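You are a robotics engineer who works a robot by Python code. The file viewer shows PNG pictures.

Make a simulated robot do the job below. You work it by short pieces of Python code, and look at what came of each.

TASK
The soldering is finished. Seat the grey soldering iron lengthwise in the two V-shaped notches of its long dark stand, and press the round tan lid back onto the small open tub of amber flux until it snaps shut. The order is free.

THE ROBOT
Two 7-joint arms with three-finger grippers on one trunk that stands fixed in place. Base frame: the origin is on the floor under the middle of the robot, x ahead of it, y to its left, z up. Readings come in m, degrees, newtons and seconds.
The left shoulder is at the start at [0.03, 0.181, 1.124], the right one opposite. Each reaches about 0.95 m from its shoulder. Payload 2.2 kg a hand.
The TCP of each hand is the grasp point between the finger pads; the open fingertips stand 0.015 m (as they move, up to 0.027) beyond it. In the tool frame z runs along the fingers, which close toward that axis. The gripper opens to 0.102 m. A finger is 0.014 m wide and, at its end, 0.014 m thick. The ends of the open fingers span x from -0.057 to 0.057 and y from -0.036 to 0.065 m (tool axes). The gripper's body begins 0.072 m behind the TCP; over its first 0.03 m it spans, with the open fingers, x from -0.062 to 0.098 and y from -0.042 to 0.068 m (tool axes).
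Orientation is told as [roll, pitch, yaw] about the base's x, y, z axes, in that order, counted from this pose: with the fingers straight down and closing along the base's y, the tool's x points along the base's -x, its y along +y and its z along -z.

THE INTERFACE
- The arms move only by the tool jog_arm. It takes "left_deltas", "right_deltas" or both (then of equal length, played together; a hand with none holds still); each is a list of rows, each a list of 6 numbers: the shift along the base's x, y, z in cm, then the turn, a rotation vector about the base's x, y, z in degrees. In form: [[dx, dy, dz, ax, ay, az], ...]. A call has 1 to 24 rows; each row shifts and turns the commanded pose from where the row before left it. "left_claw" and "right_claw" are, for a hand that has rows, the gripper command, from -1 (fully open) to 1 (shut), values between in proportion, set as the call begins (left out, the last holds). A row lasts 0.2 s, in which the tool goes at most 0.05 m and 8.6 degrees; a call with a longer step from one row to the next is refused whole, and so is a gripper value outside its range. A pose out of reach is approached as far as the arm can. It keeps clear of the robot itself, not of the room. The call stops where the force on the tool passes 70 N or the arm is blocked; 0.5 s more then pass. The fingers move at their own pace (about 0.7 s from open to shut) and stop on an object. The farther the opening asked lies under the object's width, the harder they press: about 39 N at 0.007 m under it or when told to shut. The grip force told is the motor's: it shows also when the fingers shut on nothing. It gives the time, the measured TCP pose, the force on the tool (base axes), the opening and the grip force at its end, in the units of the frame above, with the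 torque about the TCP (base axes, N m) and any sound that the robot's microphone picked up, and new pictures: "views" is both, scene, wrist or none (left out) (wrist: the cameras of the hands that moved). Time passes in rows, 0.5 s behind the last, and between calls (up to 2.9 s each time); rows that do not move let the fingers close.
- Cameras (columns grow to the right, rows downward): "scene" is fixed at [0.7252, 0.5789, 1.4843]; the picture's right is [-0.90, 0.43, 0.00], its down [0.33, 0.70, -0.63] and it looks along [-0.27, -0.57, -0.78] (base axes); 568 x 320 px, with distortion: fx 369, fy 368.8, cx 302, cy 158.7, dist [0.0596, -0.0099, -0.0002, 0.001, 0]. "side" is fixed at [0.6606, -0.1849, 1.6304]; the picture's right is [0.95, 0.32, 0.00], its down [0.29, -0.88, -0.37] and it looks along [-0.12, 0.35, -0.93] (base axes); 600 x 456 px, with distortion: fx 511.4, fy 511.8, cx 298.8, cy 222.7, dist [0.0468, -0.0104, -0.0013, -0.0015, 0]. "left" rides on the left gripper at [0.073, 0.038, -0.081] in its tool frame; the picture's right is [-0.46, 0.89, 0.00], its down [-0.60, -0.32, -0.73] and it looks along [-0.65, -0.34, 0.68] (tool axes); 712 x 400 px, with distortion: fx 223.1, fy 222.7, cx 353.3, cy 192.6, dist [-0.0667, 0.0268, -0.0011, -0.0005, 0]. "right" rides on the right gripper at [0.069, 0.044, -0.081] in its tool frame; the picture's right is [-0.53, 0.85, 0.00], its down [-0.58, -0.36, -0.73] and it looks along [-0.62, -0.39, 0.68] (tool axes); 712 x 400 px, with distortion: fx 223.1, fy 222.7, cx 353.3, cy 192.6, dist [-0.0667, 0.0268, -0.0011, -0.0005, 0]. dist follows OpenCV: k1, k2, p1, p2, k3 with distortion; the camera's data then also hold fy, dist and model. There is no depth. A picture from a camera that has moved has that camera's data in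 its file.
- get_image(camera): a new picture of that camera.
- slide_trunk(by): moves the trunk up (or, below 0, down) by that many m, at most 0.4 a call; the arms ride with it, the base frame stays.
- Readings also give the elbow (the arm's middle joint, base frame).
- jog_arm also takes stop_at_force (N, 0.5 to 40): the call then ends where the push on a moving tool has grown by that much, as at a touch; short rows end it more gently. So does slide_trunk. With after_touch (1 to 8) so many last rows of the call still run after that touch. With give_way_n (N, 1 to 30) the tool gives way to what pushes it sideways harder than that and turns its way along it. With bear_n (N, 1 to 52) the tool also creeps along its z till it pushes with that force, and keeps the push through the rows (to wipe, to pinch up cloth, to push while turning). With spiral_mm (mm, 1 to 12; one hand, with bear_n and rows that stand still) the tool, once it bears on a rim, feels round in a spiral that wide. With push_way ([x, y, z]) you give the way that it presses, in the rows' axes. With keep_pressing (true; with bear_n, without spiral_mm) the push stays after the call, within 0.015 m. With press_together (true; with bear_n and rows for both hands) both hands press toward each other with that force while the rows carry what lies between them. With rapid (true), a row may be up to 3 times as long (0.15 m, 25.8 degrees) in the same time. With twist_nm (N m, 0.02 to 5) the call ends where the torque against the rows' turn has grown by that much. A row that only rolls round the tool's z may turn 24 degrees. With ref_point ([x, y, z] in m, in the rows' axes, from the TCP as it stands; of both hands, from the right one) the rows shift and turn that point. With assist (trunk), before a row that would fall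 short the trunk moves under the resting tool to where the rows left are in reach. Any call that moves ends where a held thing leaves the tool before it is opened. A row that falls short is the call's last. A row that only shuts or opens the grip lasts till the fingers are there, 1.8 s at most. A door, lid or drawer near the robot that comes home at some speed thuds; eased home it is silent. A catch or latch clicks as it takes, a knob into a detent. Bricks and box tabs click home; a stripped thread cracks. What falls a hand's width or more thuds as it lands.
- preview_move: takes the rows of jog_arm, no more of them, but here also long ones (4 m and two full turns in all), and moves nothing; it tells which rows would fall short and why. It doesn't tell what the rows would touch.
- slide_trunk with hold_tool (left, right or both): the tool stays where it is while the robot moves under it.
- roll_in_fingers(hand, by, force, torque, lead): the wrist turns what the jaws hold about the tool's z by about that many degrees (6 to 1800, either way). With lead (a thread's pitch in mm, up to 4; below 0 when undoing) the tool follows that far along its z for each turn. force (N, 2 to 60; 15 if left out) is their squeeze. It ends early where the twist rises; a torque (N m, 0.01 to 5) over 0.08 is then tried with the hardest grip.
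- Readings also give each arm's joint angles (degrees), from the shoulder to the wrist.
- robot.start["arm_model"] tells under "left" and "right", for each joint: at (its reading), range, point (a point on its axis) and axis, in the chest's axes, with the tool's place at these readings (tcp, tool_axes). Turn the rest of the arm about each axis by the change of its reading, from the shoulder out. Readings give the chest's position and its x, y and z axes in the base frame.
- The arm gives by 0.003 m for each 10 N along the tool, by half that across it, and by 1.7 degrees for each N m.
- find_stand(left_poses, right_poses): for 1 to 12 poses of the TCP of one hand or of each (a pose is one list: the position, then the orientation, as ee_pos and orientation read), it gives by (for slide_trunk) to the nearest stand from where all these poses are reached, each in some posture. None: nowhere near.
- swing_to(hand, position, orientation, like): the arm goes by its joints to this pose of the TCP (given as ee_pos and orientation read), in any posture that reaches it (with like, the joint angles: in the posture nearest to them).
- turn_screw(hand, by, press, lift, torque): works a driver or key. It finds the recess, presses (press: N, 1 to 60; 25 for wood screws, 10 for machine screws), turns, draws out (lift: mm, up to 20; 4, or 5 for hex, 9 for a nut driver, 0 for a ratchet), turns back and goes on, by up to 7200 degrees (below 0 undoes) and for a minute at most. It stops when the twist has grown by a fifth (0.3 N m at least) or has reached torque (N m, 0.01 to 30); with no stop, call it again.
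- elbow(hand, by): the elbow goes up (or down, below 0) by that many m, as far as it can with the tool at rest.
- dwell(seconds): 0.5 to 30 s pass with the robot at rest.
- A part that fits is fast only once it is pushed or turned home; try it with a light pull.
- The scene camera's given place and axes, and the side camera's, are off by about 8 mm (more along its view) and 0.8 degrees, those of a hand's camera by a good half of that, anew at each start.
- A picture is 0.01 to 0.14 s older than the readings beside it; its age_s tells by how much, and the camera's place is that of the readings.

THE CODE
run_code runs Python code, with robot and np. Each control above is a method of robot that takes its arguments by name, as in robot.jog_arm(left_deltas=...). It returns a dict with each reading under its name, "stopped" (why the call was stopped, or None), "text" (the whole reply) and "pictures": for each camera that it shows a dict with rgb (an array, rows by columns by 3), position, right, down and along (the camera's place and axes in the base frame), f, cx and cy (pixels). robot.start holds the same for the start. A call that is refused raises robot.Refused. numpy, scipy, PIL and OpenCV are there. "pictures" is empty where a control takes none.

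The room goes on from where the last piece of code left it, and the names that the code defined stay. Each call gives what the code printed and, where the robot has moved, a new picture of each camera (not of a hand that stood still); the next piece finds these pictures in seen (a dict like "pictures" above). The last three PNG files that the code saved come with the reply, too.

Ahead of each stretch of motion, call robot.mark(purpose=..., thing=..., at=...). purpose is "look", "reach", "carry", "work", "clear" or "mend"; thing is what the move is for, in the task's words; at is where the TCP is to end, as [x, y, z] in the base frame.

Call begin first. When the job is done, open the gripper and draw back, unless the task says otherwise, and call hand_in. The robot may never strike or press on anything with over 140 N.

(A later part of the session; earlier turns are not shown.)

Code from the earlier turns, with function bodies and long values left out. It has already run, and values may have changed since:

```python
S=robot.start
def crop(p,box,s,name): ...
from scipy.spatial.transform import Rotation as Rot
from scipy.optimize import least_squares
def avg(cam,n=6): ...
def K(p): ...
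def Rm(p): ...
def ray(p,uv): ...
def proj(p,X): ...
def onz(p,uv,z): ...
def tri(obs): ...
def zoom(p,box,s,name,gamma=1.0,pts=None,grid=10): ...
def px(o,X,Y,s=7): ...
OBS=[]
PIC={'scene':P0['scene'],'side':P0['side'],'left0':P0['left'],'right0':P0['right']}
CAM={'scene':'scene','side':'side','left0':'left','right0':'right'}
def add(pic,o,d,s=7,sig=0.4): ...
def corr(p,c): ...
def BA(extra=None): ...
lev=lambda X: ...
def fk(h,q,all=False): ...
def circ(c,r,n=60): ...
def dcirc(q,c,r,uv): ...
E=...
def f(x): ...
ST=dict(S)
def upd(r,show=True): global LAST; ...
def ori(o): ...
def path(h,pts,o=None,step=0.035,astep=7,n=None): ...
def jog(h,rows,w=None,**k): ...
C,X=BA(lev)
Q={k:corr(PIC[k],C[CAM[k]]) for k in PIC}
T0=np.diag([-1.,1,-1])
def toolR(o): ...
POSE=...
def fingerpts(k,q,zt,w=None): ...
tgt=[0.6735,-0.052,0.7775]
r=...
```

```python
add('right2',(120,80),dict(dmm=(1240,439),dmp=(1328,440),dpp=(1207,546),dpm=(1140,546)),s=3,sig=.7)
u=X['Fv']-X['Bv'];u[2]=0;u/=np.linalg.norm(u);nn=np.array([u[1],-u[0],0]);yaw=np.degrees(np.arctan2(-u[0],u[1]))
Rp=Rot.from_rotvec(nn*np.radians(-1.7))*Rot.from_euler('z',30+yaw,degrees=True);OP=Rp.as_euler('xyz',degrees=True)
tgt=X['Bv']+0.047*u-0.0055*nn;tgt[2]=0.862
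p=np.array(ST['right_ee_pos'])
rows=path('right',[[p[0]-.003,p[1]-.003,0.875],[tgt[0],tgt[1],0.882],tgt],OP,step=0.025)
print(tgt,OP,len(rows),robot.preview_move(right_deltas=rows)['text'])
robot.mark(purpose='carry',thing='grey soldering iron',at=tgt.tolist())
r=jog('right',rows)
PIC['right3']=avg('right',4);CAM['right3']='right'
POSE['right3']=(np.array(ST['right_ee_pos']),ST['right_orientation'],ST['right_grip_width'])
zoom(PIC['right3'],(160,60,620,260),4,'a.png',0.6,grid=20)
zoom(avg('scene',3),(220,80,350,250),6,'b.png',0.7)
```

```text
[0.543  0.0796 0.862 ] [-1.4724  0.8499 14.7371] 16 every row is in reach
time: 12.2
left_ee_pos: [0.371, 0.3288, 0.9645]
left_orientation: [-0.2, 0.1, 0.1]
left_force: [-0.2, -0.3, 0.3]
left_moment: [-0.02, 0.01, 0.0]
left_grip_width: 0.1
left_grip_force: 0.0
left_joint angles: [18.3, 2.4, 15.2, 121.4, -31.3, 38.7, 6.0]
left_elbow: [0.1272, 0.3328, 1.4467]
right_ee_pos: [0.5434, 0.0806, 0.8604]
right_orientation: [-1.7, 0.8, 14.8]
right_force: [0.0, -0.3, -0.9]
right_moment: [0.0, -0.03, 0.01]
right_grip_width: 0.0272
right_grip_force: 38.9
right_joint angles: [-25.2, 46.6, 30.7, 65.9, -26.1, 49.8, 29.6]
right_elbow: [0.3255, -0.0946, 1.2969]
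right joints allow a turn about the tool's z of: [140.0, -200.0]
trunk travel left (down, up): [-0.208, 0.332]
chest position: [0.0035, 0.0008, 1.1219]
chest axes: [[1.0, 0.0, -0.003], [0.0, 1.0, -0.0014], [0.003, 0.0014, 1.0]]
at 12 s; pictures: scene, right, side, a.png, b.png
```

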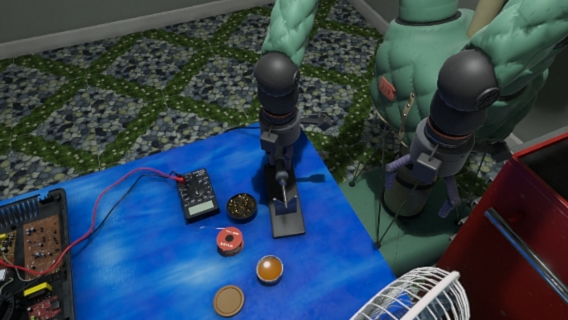

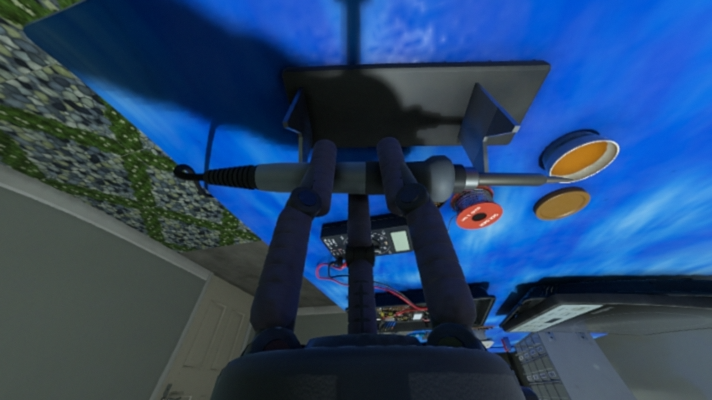

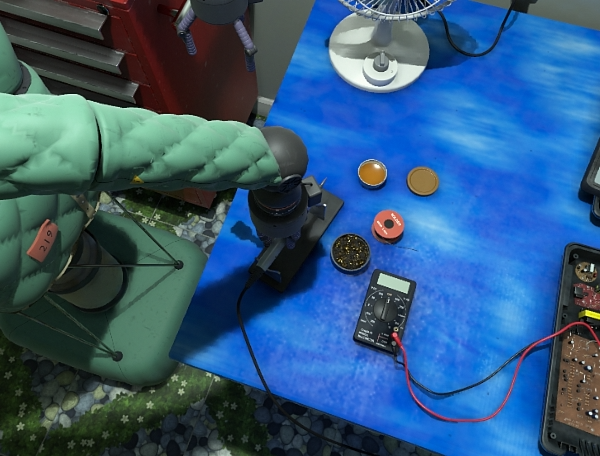

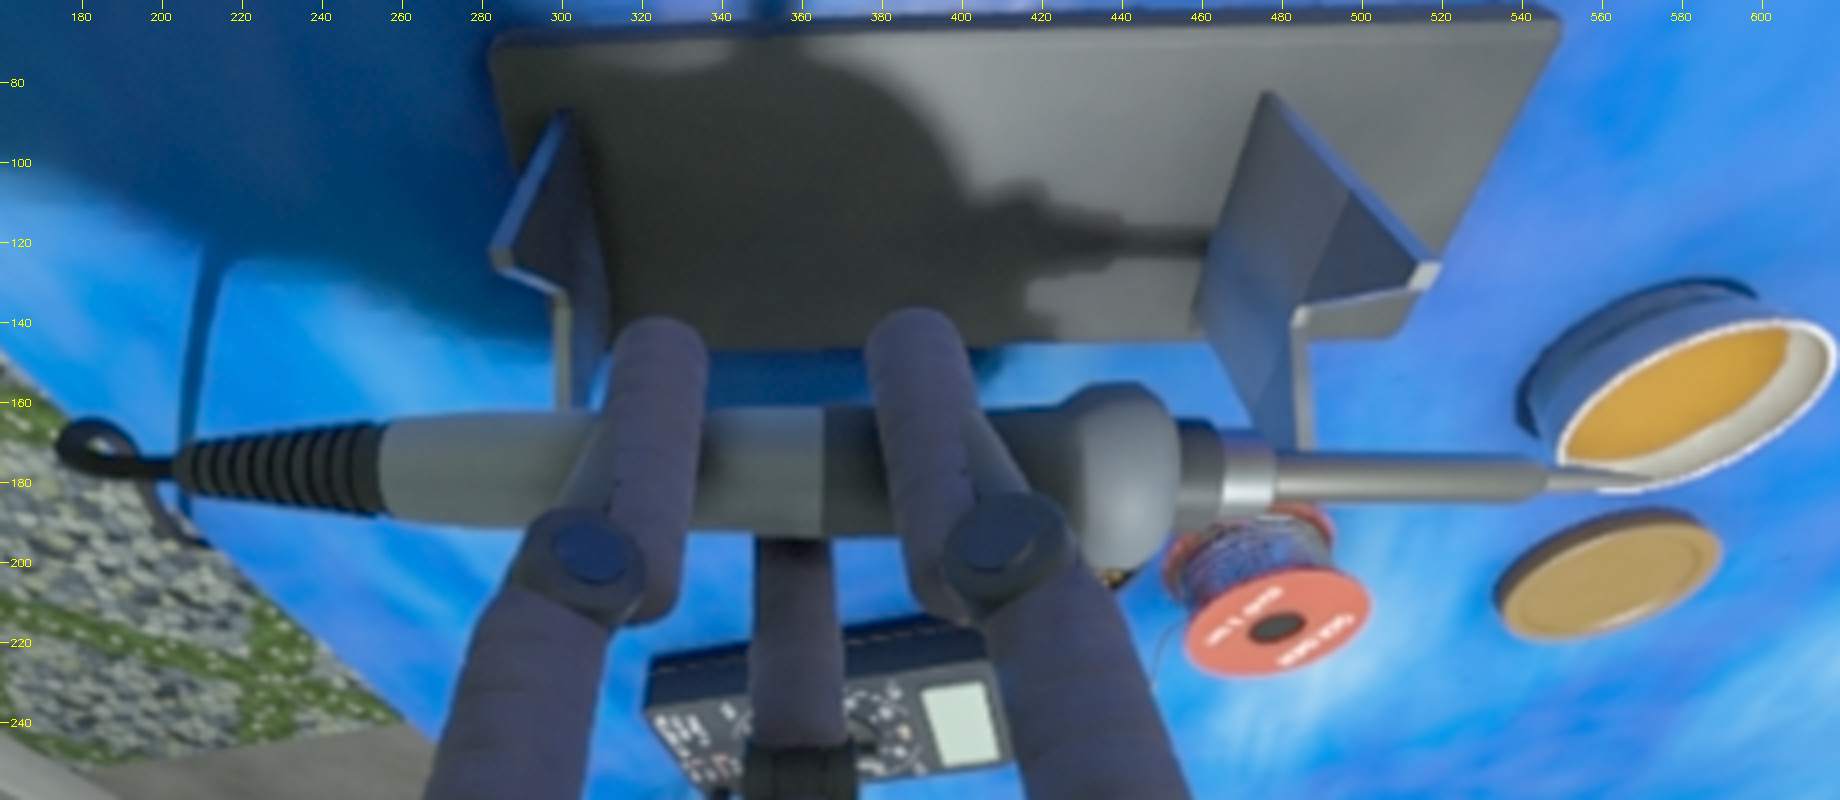

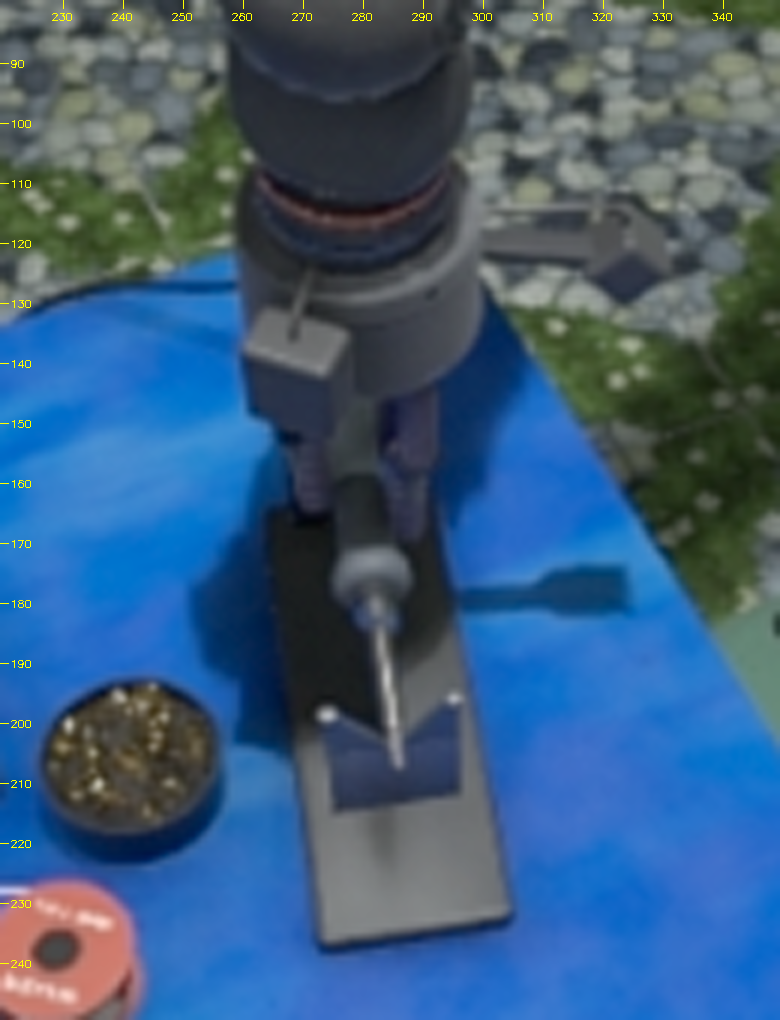

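```python
add('right3',(160,60),dict(Bm=(499,257),Bv=(560,298),Fm=(1424,276),Fv=(1300,316),hub=(1277,627),dmm=(920,688),dmp=(982,681),dpp=(1000,760),dpm=(944,767)),s=4,sig=.6)
C,X=BA(lev)
Q={k:corr(PIC[k],C[CAM[k]]) for k in PIC}
u=X['Fv']-X['Bv'];u[2]=0;u/=np.linalg.norm(u);nn=np.array([u[1],-u[0],0])
def st(P): d=P-X['Bv'];return np.array([d@u,d@nn,P[2]])
print('Fv',st(X['Fv']))
R2,R3=toolR(POSE['right2'][1]),toolR(POSE['right3'][1])
for k in ['tip','wf','wr','end']: print(k,st(R3@R2.T@(X[k]-POSE['right2'][0])+POSE['right3'][0]))
t=tri([(Q['right3'],px((160,60),1657,477,4)),(Q['scene'],px((220,80),399,771,6))]);print(st(t[0]),t[1])
```

```text
cost 122.66197961186855 n 95
scene [ 2.5251 -2.3518 -9.8528] [ 0.2526 -0.4475 -0.3212]
side [1.1707 4.2198 4.3305] [-0.1065  0.2303  0.3799]
left [-2.707   4.1955  6.0047] [-0.2545 -0.3009  0.0293]
right [-4.2577 -6.4289 -3.0482] [0.0324 0.1728 0.4849]
Bm [0.5151 0.0378 0.8123] [1.3 1.4 2.3] [('side', [0.0, 0.1]), ('scene', [-0.0, 0.3]), ('left0', [0.3, 0.0]), ('right0', [0.1, 0.0]), ('right3', [-0.3, -0.1])]
Bp [0.5595 0.0255 0.8123] [1.3 1.5 2.3] [('side', [-0.1, 0.1]), ('scene', [-0.0, -0.0]), ('left0', [-0.2, 0.1]), ('right0', [0.2, -0.0])]
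Bv [0.5375 0.0316 0.7876] [1.3 1.5 2.3] [('side', [0.4, 0.2]), ('scene', [0.0, 0.1]), ('left0', [-0.0, -0.0]), ('right0', [0.2, -0.1]), ('right3', [-0.5, -0.1])]
Fm [0.5523 0.1732 0.8229] [1.2 1.4 2.3] [('side', [0.1, -0.1]), ('scene', [0.1, -0.2]), ('left0', [0.3, 0.0]), ('right3', [-0.1, -0.0])]
Fp [0.5966 0.1607 0.823 ] [1.2 1.4 2.3] [('side', [0.1, 0.0]), ('scene', [0.1, 0.1]), ('left0', [0.0, 0.4]), ('right0', [-0.1, -0.1])]
Fv [0.5748 0.1669 0.7982] [1.3 1.4 2.3] [('side', [0.1, -0.2]), ('scene', [-0.0, -0.1]), ('left0', [0.0, -0.2]), ('right3', [-0.1, -0.0])]
dmm [0.7196 0.0692 0.7725] [1.3 1.5 2.3] [('side', [-0.3, 0.2]), ('scene', [-0.5, -0.4]), ('right0', [0.3, 0.7]), ('right1', [0.1, 0.2]), ('right2', [0.8, -1.2]), ('right3', [-0.4, 0.7])]
dmp [0.7203 0.0902 0.7729] [1.2 1.5 2.3] [('side', [-0.1, -0.2]), ('scene', [-0.1, -0.0]), ('right0', [0.2, 0.1]), ('right1', [-0.1, 0.6]), ('right2', [0.1, -1.7]), ('right3', [-0.3, 0.6])]
dpm [0.7744 0.0684 0.7726] [1.4 1.5 2.3] [('side', [0.2, 0.1]), ('right0', [0.4, -0.0]), ('right2', [-0.5, -1.3]), ('right3', [-0.2, -0.2])]
dpp [0.7734 0.0889 0.7729] [1.3 1.5 2.3] [('side', [-0.1, 0.1]), ('right0', [-0.5, -0.6]), ('right1', [0.6, 2.7]), ('right2', [0.3, -2.7]), ('right3', [-0.8, -0.4])]
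end [ 0.6807 -0.1548  0.753 ] [2.  1.9 3.3] [('side', [-0.2, -0.2]), ('right0', [-0.8, 1.1]), ('right1', [0.5, -0.3])]
hub [0.7118 0.182  0.775 ] [1.1 1.4 2.3] [('side', [-0.3, -0.2]), ('scene', [0.4, 0.1]), ('left0', [-0.2, -0.1]), ('right0', [0.3, -0.2]), ('right1', [-0.3, 0.4]), ('right3', [-0.3, 0.2])]
lid [0.7531 0.2971 0.7522] [1.3 1.5 2.7] [('side', [0.0, -0.0]), ('scene', [0.1, 0.1]), ('left0', [-0.4, 0.2])]
tip [0.6797 0.0771 0.765 ] [1.7 2.1 3.1] [('side', [-0.3, -0.4]), ('right0', [0.2, 0.1]), ('right1', [-0.3, 0.0])]
tub [0.658  0.2766 0.7669] [1.2 1.5 2.5] [('side', [0.1, -0.0]), ('scene', [0.1, 0.0]), ('left0', [-0.3, -0.1])]
wf [ 0.6802 -0.0507  0.7574] [2.2 1.5 3.8] [('side', [-0.0, -0.1]), ('right0', [-0.3, -0.2]), ('right1', [0.0, 0.1])]
wr [ 0.68   -0.1184  0.7551] [2.1 1.7 3.4] [('side', [-0.5, 0.1]), ('right0', [-0.6, -0.8]), ('right1', [0.2, 0.6])]
Fv [ 0.1403 -0.      0.7982]
tip [ 0.1774 -0.0022  0.8413]
wf [ 0.0494 -0.0011  0.838 ]
wr [-0.0184 -0.001   0.8379]
end [-0.0548 -0.0003  0.8371]
[0.1793 0.0013 0.8412] [array([-0.6,  0.5]), array([0.2, 0.1])]
at 12 s; pictures: none, as the robot has not moved
```

```python
p=np.array(ST['right_ee_pos'])
robot.mark(purpose='carry',thing='grey soldering iron',at=[p[0],p[1],0.823])
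rows=[[0,0,-1.5,0,0,0]]*2+[[0,0,-.3,0,0,0]]+[[0,0,-.12,0,0,0]]*9
r=jog('right',rows,stop_at_force=2.5)
pp=avg('right',3)
zoom(pp,(160,60,620,260),4,'a.png',0.6,grid=20)
zoom(avg('scene',3),(220,80,350,250),6,'b.png',0.7)
```

```text
time: 15.0
left_ee_pos: [0.371, 0.3287, 0.9644]
left_orientation: [-0.2, 0.1, 0.1]
left_force: [-0.2, -0.1, 0.1]
left_moment: [0.01, -0.04, 0.01]
left_grip_width: 0.1
left_grip_force: 0.0
left_joint angles: [18.3, 2.4, 15.2, 121.4, -31.3, 38.7, 6.0]
left_elbow: [0.1272, 0.3328, 1.4467]
right_ee_pos: [0.5436, 0.0805, 0.8248]
right_orientation: [-1.6, 0.8, 15.0]
right_force: [-2.1, -0.3, -0.5]
right_moment: [0.04, 0.02, 0.09]
right_grip_width: 0.0272
right_grip_force: 39.1
right_joint angles: [-23.9, 50.0, 31.6, 64.2, -27.4, 47.0, 30.0]
right_elbow: [0.3333, -0.0947, 1.2746]
right joints allow a turn about the tool's z of: [140.0, -200.0]
trunk travel left (down, up): [-0.208, 0.332]
chest position: [0.003, 0.0014, 1.1229]
chest axes: [[1.0, 0.0, -0.0028], [0.0, 1.0, -0.0015], [0.0028, 0.0015, 1.0]]
stopped in row 8 (right hand): the force on the tool changed by as much as was asked; the commanded pose now lies on the row's line, as far along as the tool got
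at 15 s; pictures: scene, right, side, a.png, b.png
```

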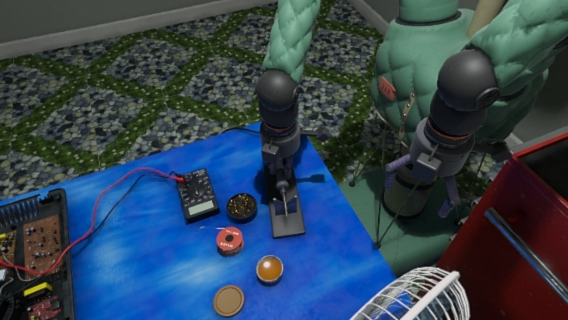

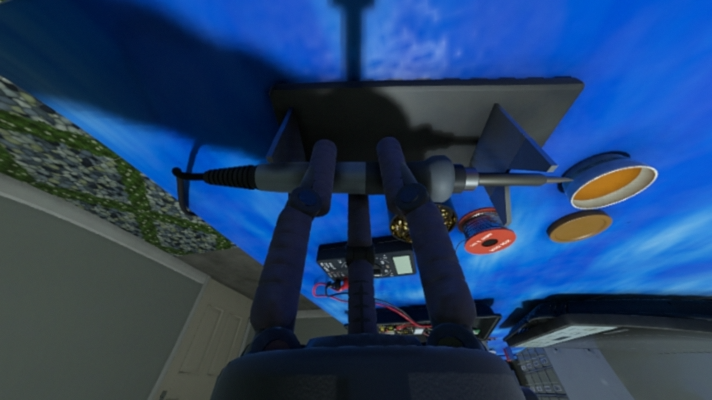

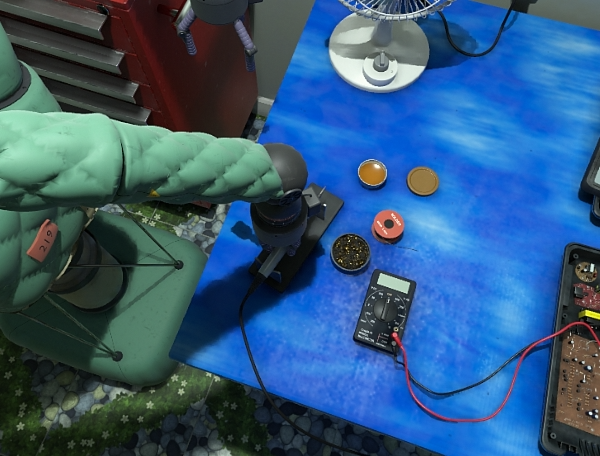

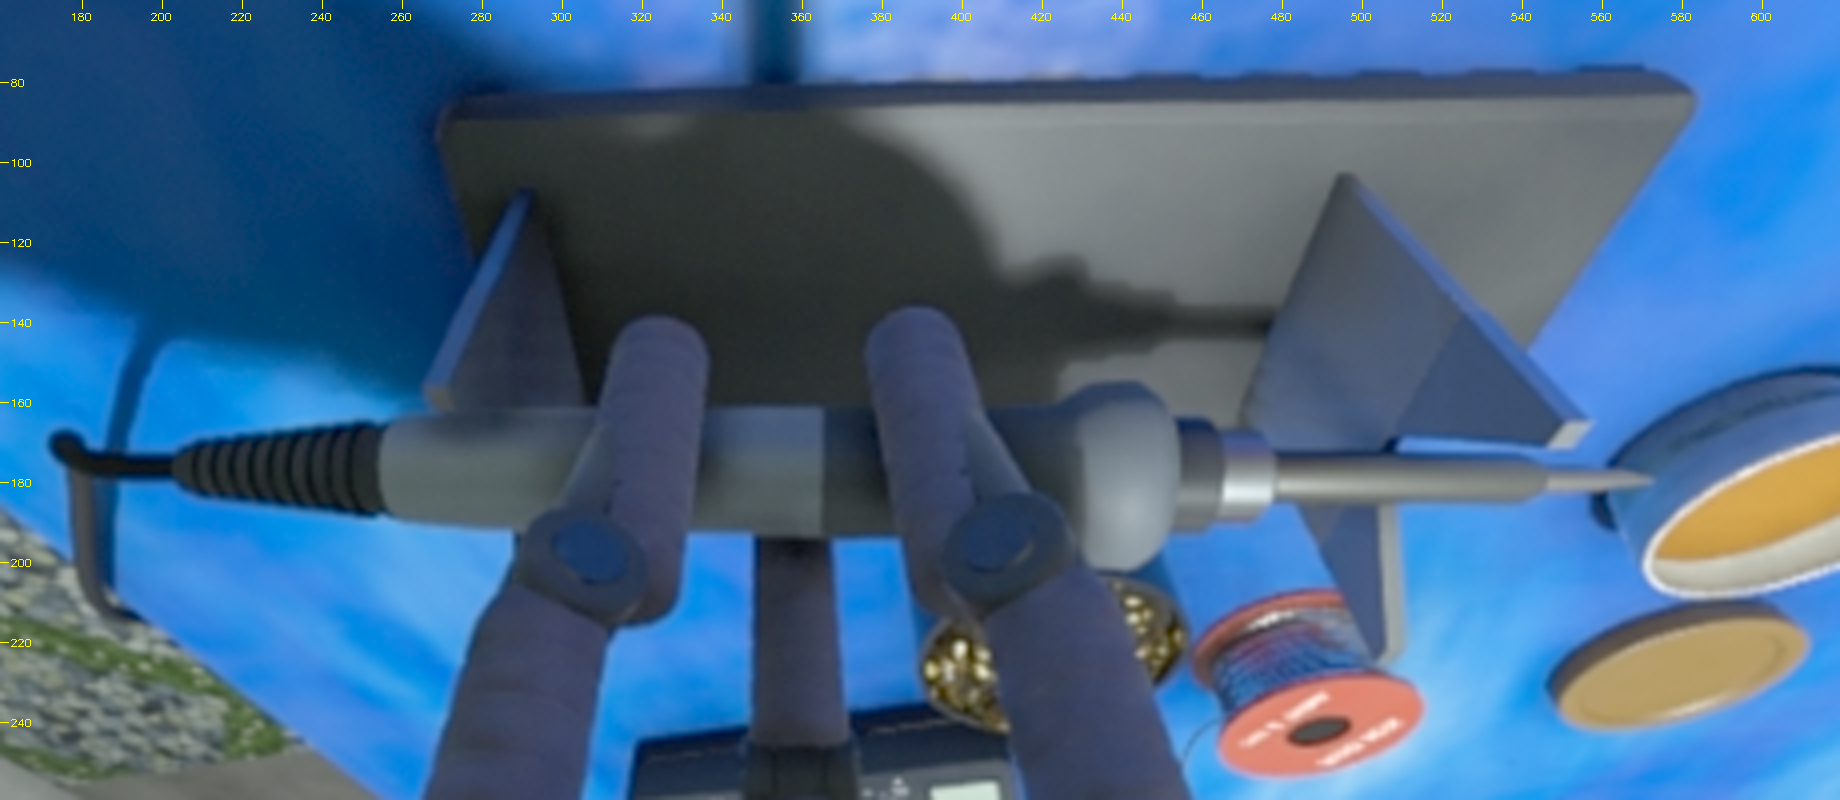

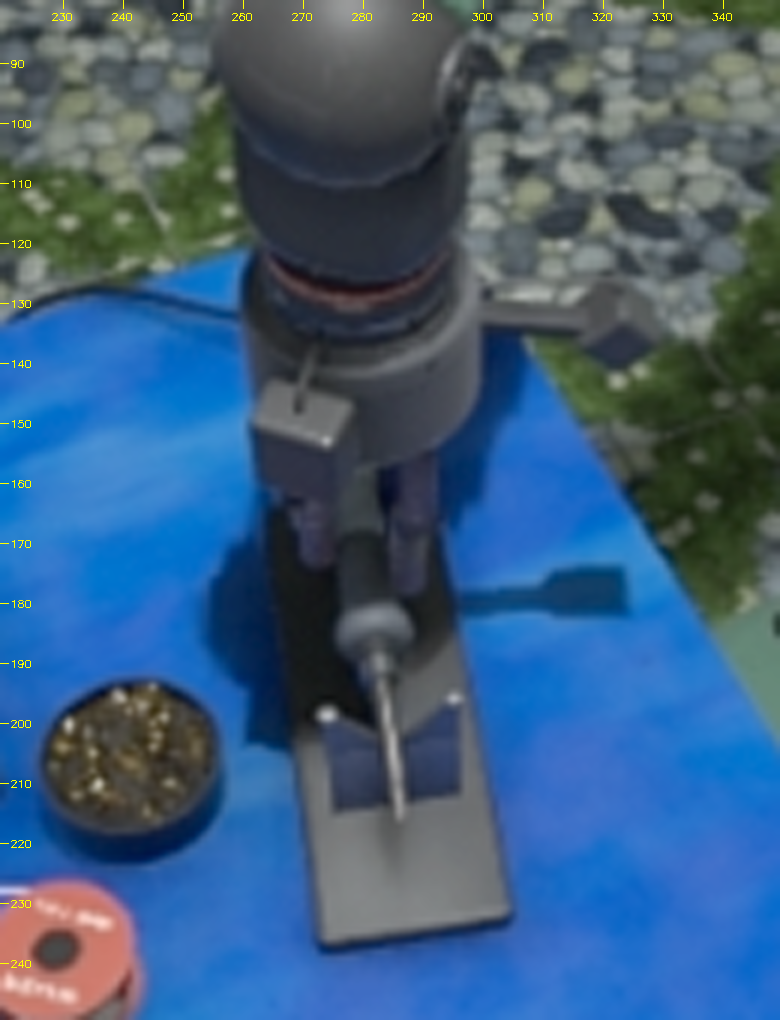

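```python
PIC['right4']=pp;CAM['right4']='right'
p=np.array(ST['right_ee_pos']);tgt=[0.47,-0.14,1.03]
robot.mark(purpose='clear',thing='grey soldering iron',at=tgt)
r=jog('right',[[0]*6],w=0.054)
r=jog('right',path('right',[[p[0]-.001,p[1],0.94],tgt],[0,0,10]))
zoom(avg('side',4),(200,160,380,340),6,'a.png',0.7)
zoom(avg('scene',4),(220,100,350,250),6,'b.png',0.7)
zoom(avg('left',4),(200,160,450,290),6,'c.png',0.7)
```

```text
time: 16.0
left_ee_pos: [0.3709, 0.3288, 0.9645]
left_orientation: [-0.2, 0.1, 0.1]
left_force: [0.8, -0.6, 0.3]
left_mean force: [-0.27, 0.09, 0.0]
left_moment: [0.03, -0.03, -0.01]
left_grip_width: 0.1
left_grip_force: 0.1
left_joint angles: [18.3, 2.4, 15.2, 121.4, -31.3, 38.7, 6.0]
left_elbow: [0.1272, 0.3328, 1.4467]
right_ee_pos: [0.5438, 0.08, 0.8245]
right_orientation: [-1.6, 0.9, 14.5]
right_force: [-0.2, -0.1, 0.1]
right_mean force: [-0.84, 0.02, 0.27]
right_moment: [-0.01, 0.01, -0.01]
right_grip_width: 0.0519
right_grip_force: 0.1
right_joint angles: [-23.9, 50.0, 31.6, 64.1, -27.4, 47.1, 30.5]
right_elbow: [0.336, -0.0955, 1.2741]
right joints allow a turn about the tool's z of: [140.0, -200.0]
trunk travel left (down, up): [-0.208, 0.332]
chest position: [0.0032, 0.0013, 1.1229]
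chest axes: [[1.0, 0.0, -0.0029], [0.0, 1.0, -0.0015], [0.0029, 0.0015, 1.0]]
time: 19.3
left_ee_pos: [0.371, 0.3283, 0.9646]
left_orientation: [-0.2, 0.1, 0.1]
left_force: [0.2, 0.6, 0.1]
left_moment: [0.01, 0.01, -0.01]
left_grip_width: 0.1
left_grip_force: 0.1
left_joint angles: [18.4, 2.5, 15.2, 121.3, -31.2, 38.7, 5.9]
left_elbow: [0.1263, 0.3335, 1.4458]
right_ee_pos: [0.4688, -0.1405, 1.0303]
right_orientation: [-0.2, -0.1, 10.5]
right_force: [-0.1, 0.8, -0.6]
right_moment: [0.01, -0.01, -0.01]
right_grip_width: 0.0519
right_grip_force: 0.1
right_joint angles: [-11.2, 5.7, 30.3, 95.5, -24.6, 54.9, 16.2]
right_elbow: [0.1879, -0.2595, 1.4314]
right joints allow a turn about the tool's z of: [160.0, -190.0]
trunk travel left (down, up): [-0.208, 0.332]
chest position: [0.002, -0.0008, 1.1213]
chest axes: [[1.0, 0.0, -0.0024], [0.0, 1.0, -0.0005], [0.0024, 0.0005, 1.0]]
at 19 s; pictures: scene, right, side, a.png, b.png, c.png
```

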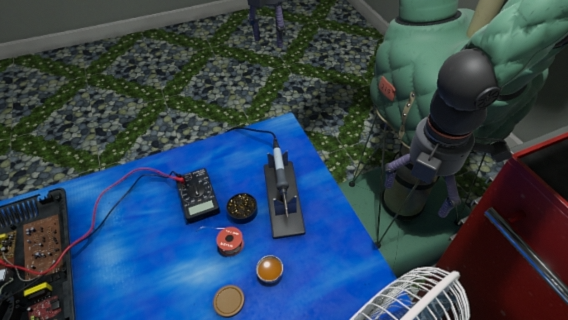

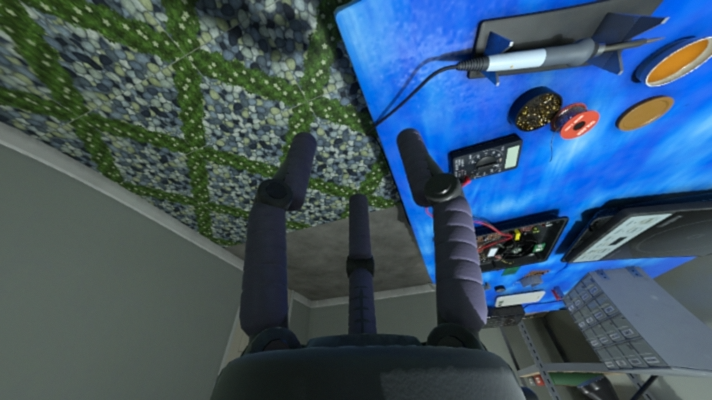

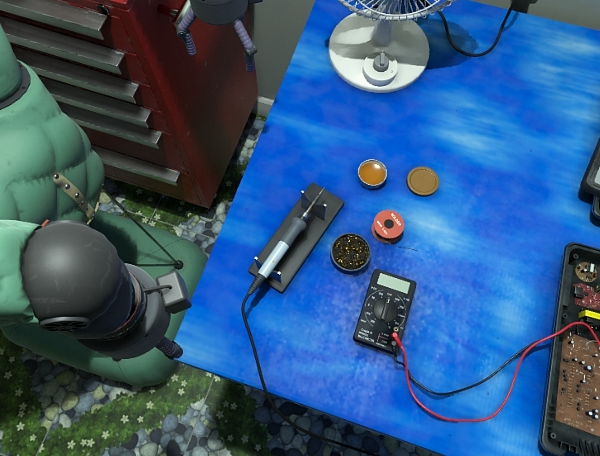

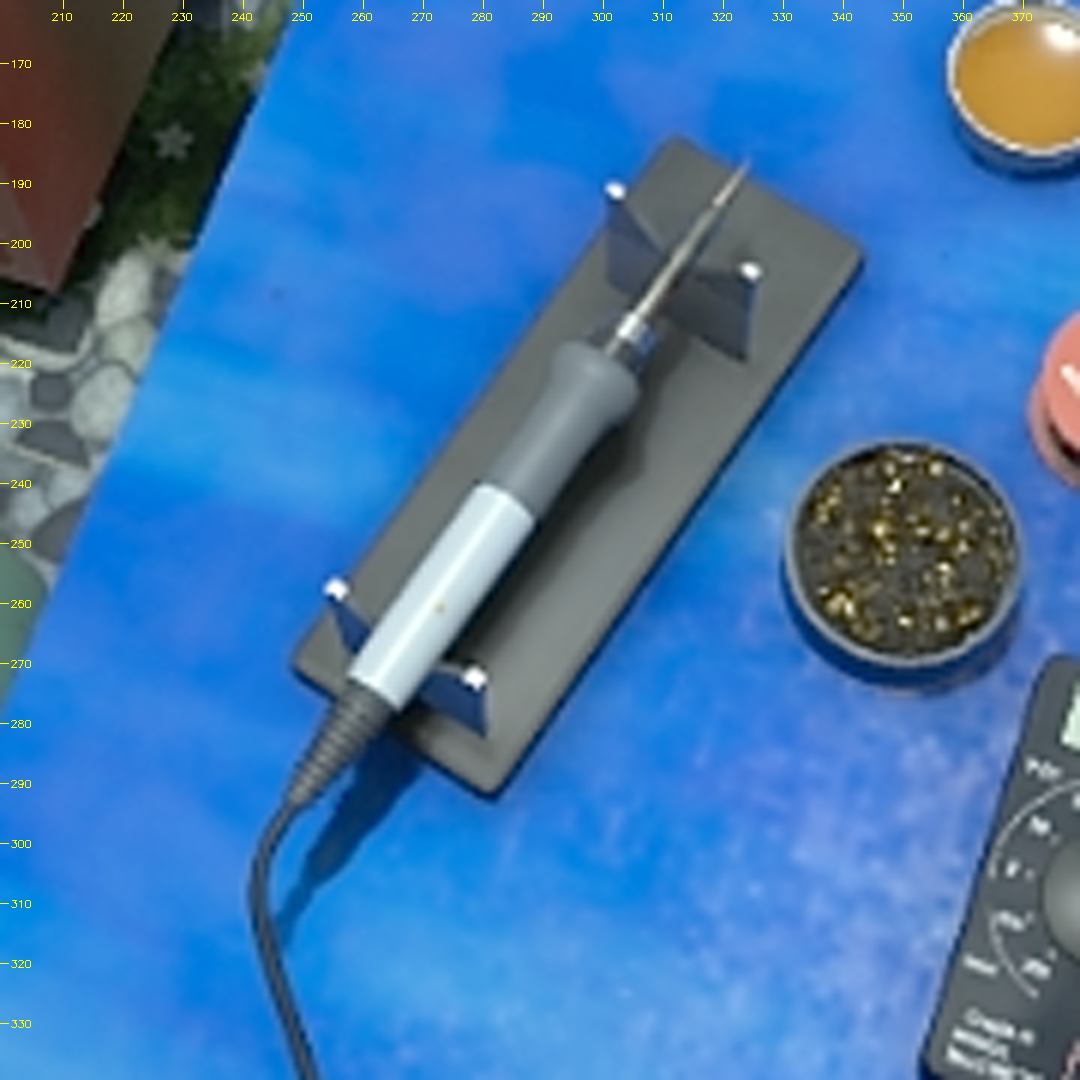

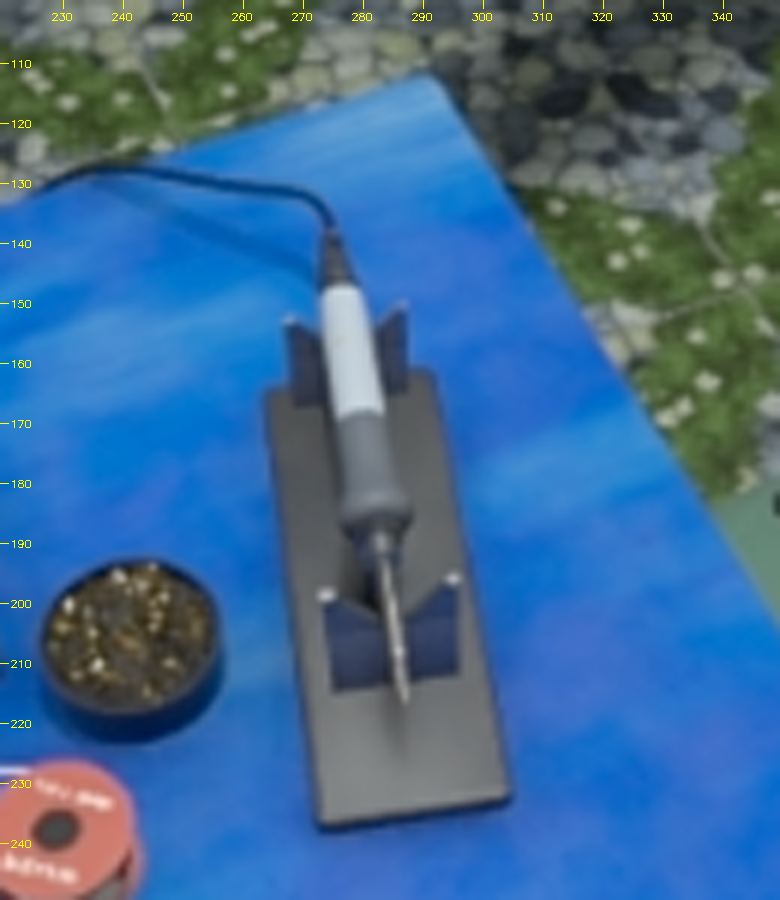

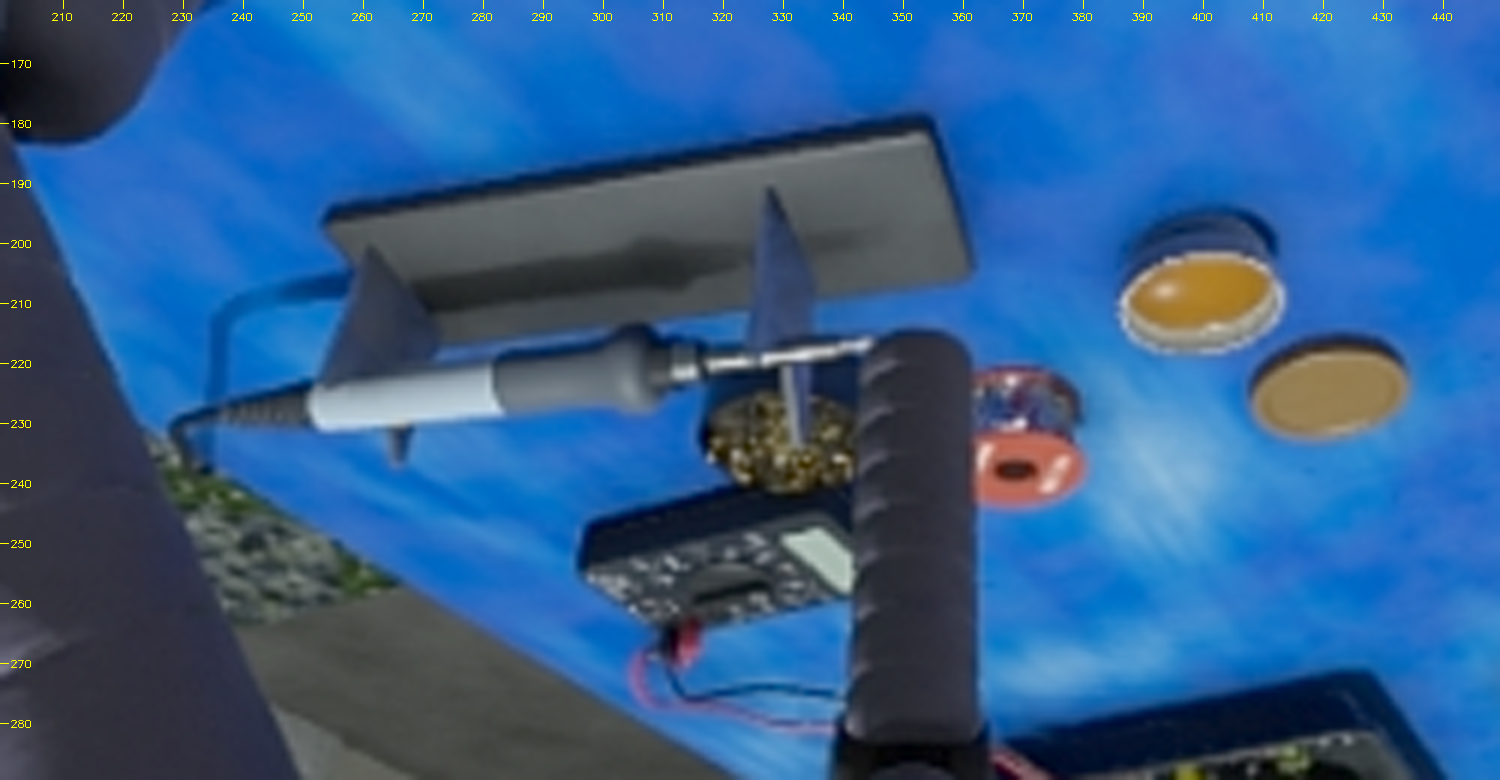

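```python
Q={k:corr(PIC[k],C[CAM[k]]) for k in PIC}
zoom(PIC['right4'],(535,140,675,250),10,'a.png',0.55)
zoom(PIC['right3'],(520,120,640,230),10,'b.png',0.55)
```

```text
at 19 s; pictures: a.png, b.png
```

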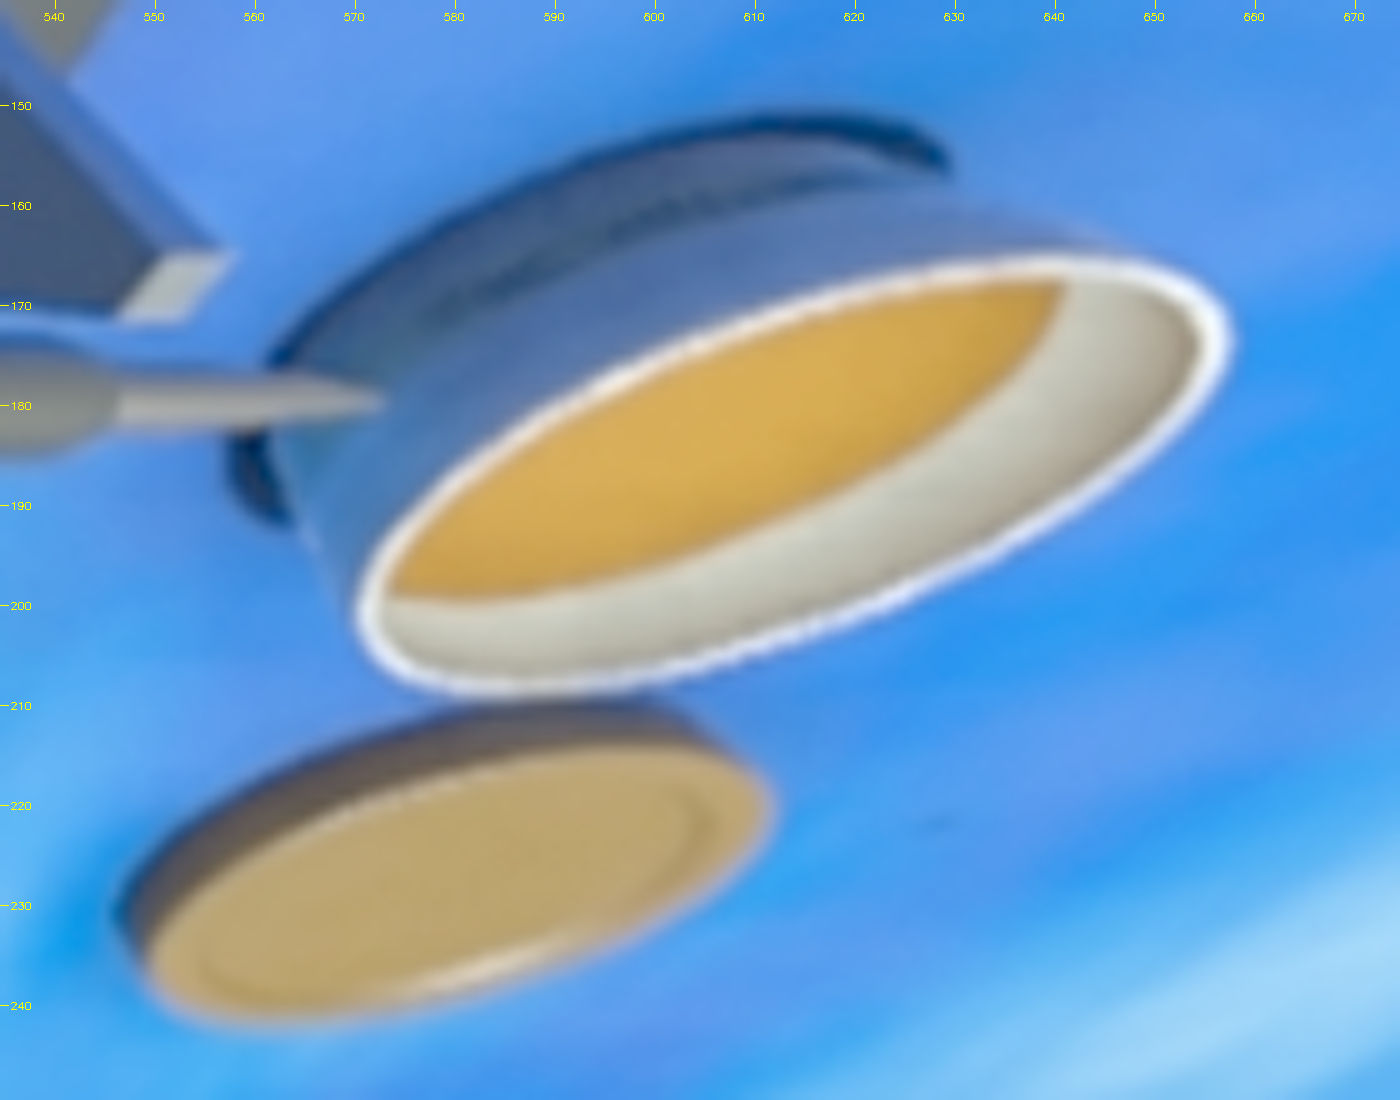

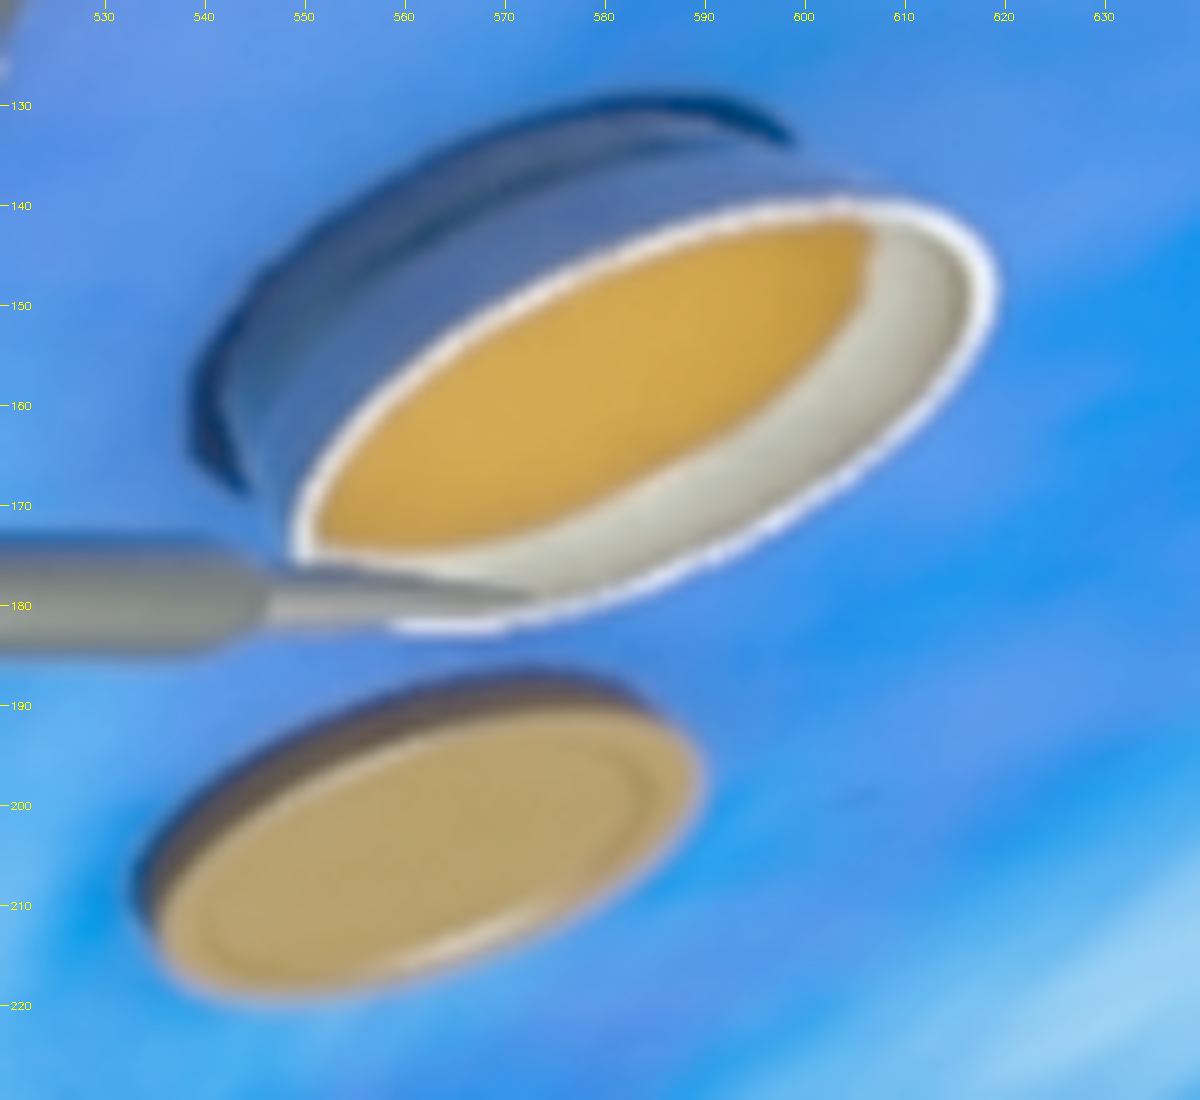

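```python
def pts(o,s,L): return [px(o,*a,s) for a in L]
E+=[('right4','top',pts((535,140),10,[(147,965),(290,1026),(560,972),(776,810),(620,742),(400,790),(250,855)])),
('right4','bot',pts((535,140),10,[(124,915),(250,793),(400,727),(600,699)])),
('right3','top',pts((520,120),10,[(157,935),(280,1001),(560,923),(705,780),(565,705),(380,750),(250,820)])),
('right3','bot',pts((520,120),10,[(136,890),(250,765),(380,701),(540,668)]))]
ET=[('right4','top',pts((535,140),10,[(356,612),(540,697),(900,601),(1150,460),(1233,340),(1080,252),(800,293),(500,425)])),
('right4','bot',pts((535,140),10,[(400,265),(600,165),(800,132),(270,440)])),
('right3','top',pts((520,120),10,[(291,545),(450,636),(800,515),(998,290),(865,197),(600,252),(400,372)])),
('right3','bot',pts((520,120),10,[(220,400),(400,185),(670,110)])),
('side','top',pts((240,150),7,[(825,157),(925,61),(1030,157),(930,253)])),
('scene','top',pts((190,120),7,[(464,1045),(562,944),(653,1030),(552,1135)]))]
def fitc(E,x0):
    def f(x):
        r=[]
        for k,w,uv in E: r+=dcirc(Q[k],[x[0],x[1],x[2]-(x[4] if w=='bot' else 0)],x[3],uv)
        return np.array(r)
    jac=lambda x:np.array([(f(x+e*1e-4)-f(x-e*1e-4))/2e-4 for e in np.eye(5)]).T
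    s=least_squares(f,x0,jac,x_scale=.001);print(s.x,s.fun.std());return s.x
fitc(E,[.753,.297,.752,.03,.007]);fitc(ET,[.658,.277,.767,.028,.022])
L0=np.array(ST['left_ee_pos'])
for pitch in [0,-1,-1.5,-2,-3]:
    d=(np.array([0.753,0.297,0.771])-L0)*100
    print(pitch,robot.preview_move(left_deltas=[[*d,0,pitch,0]])['text'])
for x in [.72,.73,.74]:
    d=(np.array([x,0.29,0.80])-L0)*100
    print(x,robot.preview_move(left_deltas=[[*d,0,0,0]])['text'])
```

```text
[0.7525 0.2968 0.7532 0.0304 0.0063] 0.4153055485753146
[0.6576 0.2767 0.7677 0.0277 0.0173] 0.7406560523335439
0 left hand would fall short: row 1 (row 1: the arm is stretched; short by 0.018 m and 0.0 degrees; no clear posture reaches the last pose from here; it does with the tool turned by [21.0, -21.0, 0.0] degrees about the base axes; with assist the robot looks for a place from which the rows are in reach)
-1 left hand would fall short: row 1 (row 1: the arm is stretched; short by 0.014 m and 0.0 degrees; the last pose is in reach with the trunk moved by -0.1 m; with assist the robot looks for a place from which the rows are in reach)
-1.5 left hand would fall short: row 1 (row 1: the arm is stretched; short by 0.012 m and 0.0 degrees; the last pose is in reach with the trunk moved by -0.1 m; with assist the robot looks for a place from which the rows are in reach)
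-2 left hand would fall short: row 1 (row 1: the arm is stretched; short by 0.01 m and 0.0 degrees; the last pose is in reach with the trunk moved by -0.05 m; with assist the robot looks for a place from which the rows are in reach)
-3 left hand would fall short: row 1 (row 1: the arm is stretched; short by 0.005 m and 0.0 degrees; the last pose is in reach with the trunk moved by -0.05 m; with assist the robot looks for a place from which the rows are in reach)
0.72 every row is in reach
0.73 every row is in reach
0.74 every row is in reach
at 19 s; pictures: scene, side
```

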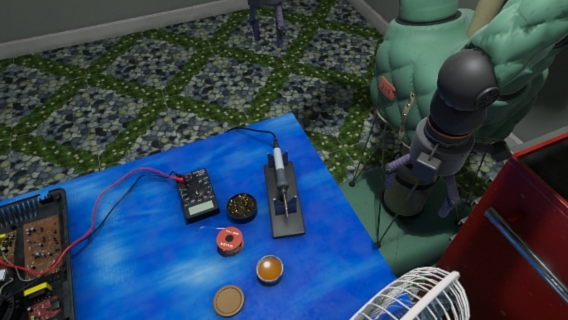

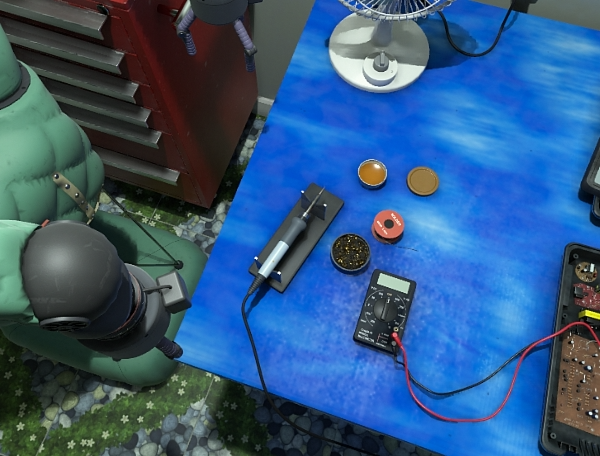

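```python
robot.mark(purpose='reach',thing='round tan lid',at=[0.748,0.296,0.772])
upd(robot.slide_trunk(by=-0.10),False);print(LAST['stopped'],ST['left_ee_pos'],ST['right_ee_pos'])
rows=path('left',[[0.66,0.28,0.835]],[0,0,39])
print(robot.preview_move(left_deltas=rows)['text'])
r=jog('left',rows,w=0.078)
def snap(k,h='left',n=4):
    PIC[k]=avg(h,n);CAM[k]=h;POSE[k]=(np.array(ST[h+'_ee_pos']),ST[h+'_orientation'],ST[h+'_grip_width']);Q[k]=corr(PIC[k],C[h])
snap('left1')
zoom(PIC['left1'],(130,70,450,280),5,'a.png',0.6,grid=20,pts=np.vstack([proj(Q['left1'],circ([.6576,.2767,.7677],.0277,24)),proj(Q['left1'],circ([.7525,.2968,.7532],.0304,24))]))
```

```text
None [0.3707, 0.3274, 0.8657] [0.4686, -0.1408, 0.9313]
every row is in reach
time: 24.6
left_ee_pos: [0.6576, 0.2796, 0.836]
left_orientation: [0.4, -0.1, 38.8]
left_force: [0.4, 0.2, 0.2]
left_moment: [-0.01, -0.02, -0.03]
left_grip_width: 0.0764
left_grip_force: 0.0
left_joint angles: [6.8, 46.4, 7.5, 65.2, -23.5, 60.5, 43.4]
left_elbow: [0.3367, 0.2921, 1.2057]
right_ee_pos: [0.469, -0.14, 0.9315]
right_orientation: [-0.3, -0.1, 10.5]
right_force: [-0.2, 0.1, -0.2]
right_moment: [-0.02, 0.03, 0.01]
right_grip_width: 0.0519
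right_grip_force: 0.0
right_joint angles: [-11.3, 6.1, 29.4, 96.1, -24.7, 54.7, 16.4]
right_elbow: [0.186, -0.2599, 1.335]
left joints allow a turn about the tool's z of: [210.0, -130.0]
trunk travel left (down, up): [-0.108, 0.432]
chest position: [0.0036, 0.0008, 1.0221]
chest axes: [[1.0, 0.0, -0.0034], [0.0, 1.0, -0.0004], [0.0034, 0.0004, 1.0]]
at 25 s; pictures: scene, right, left, side, a.png
```

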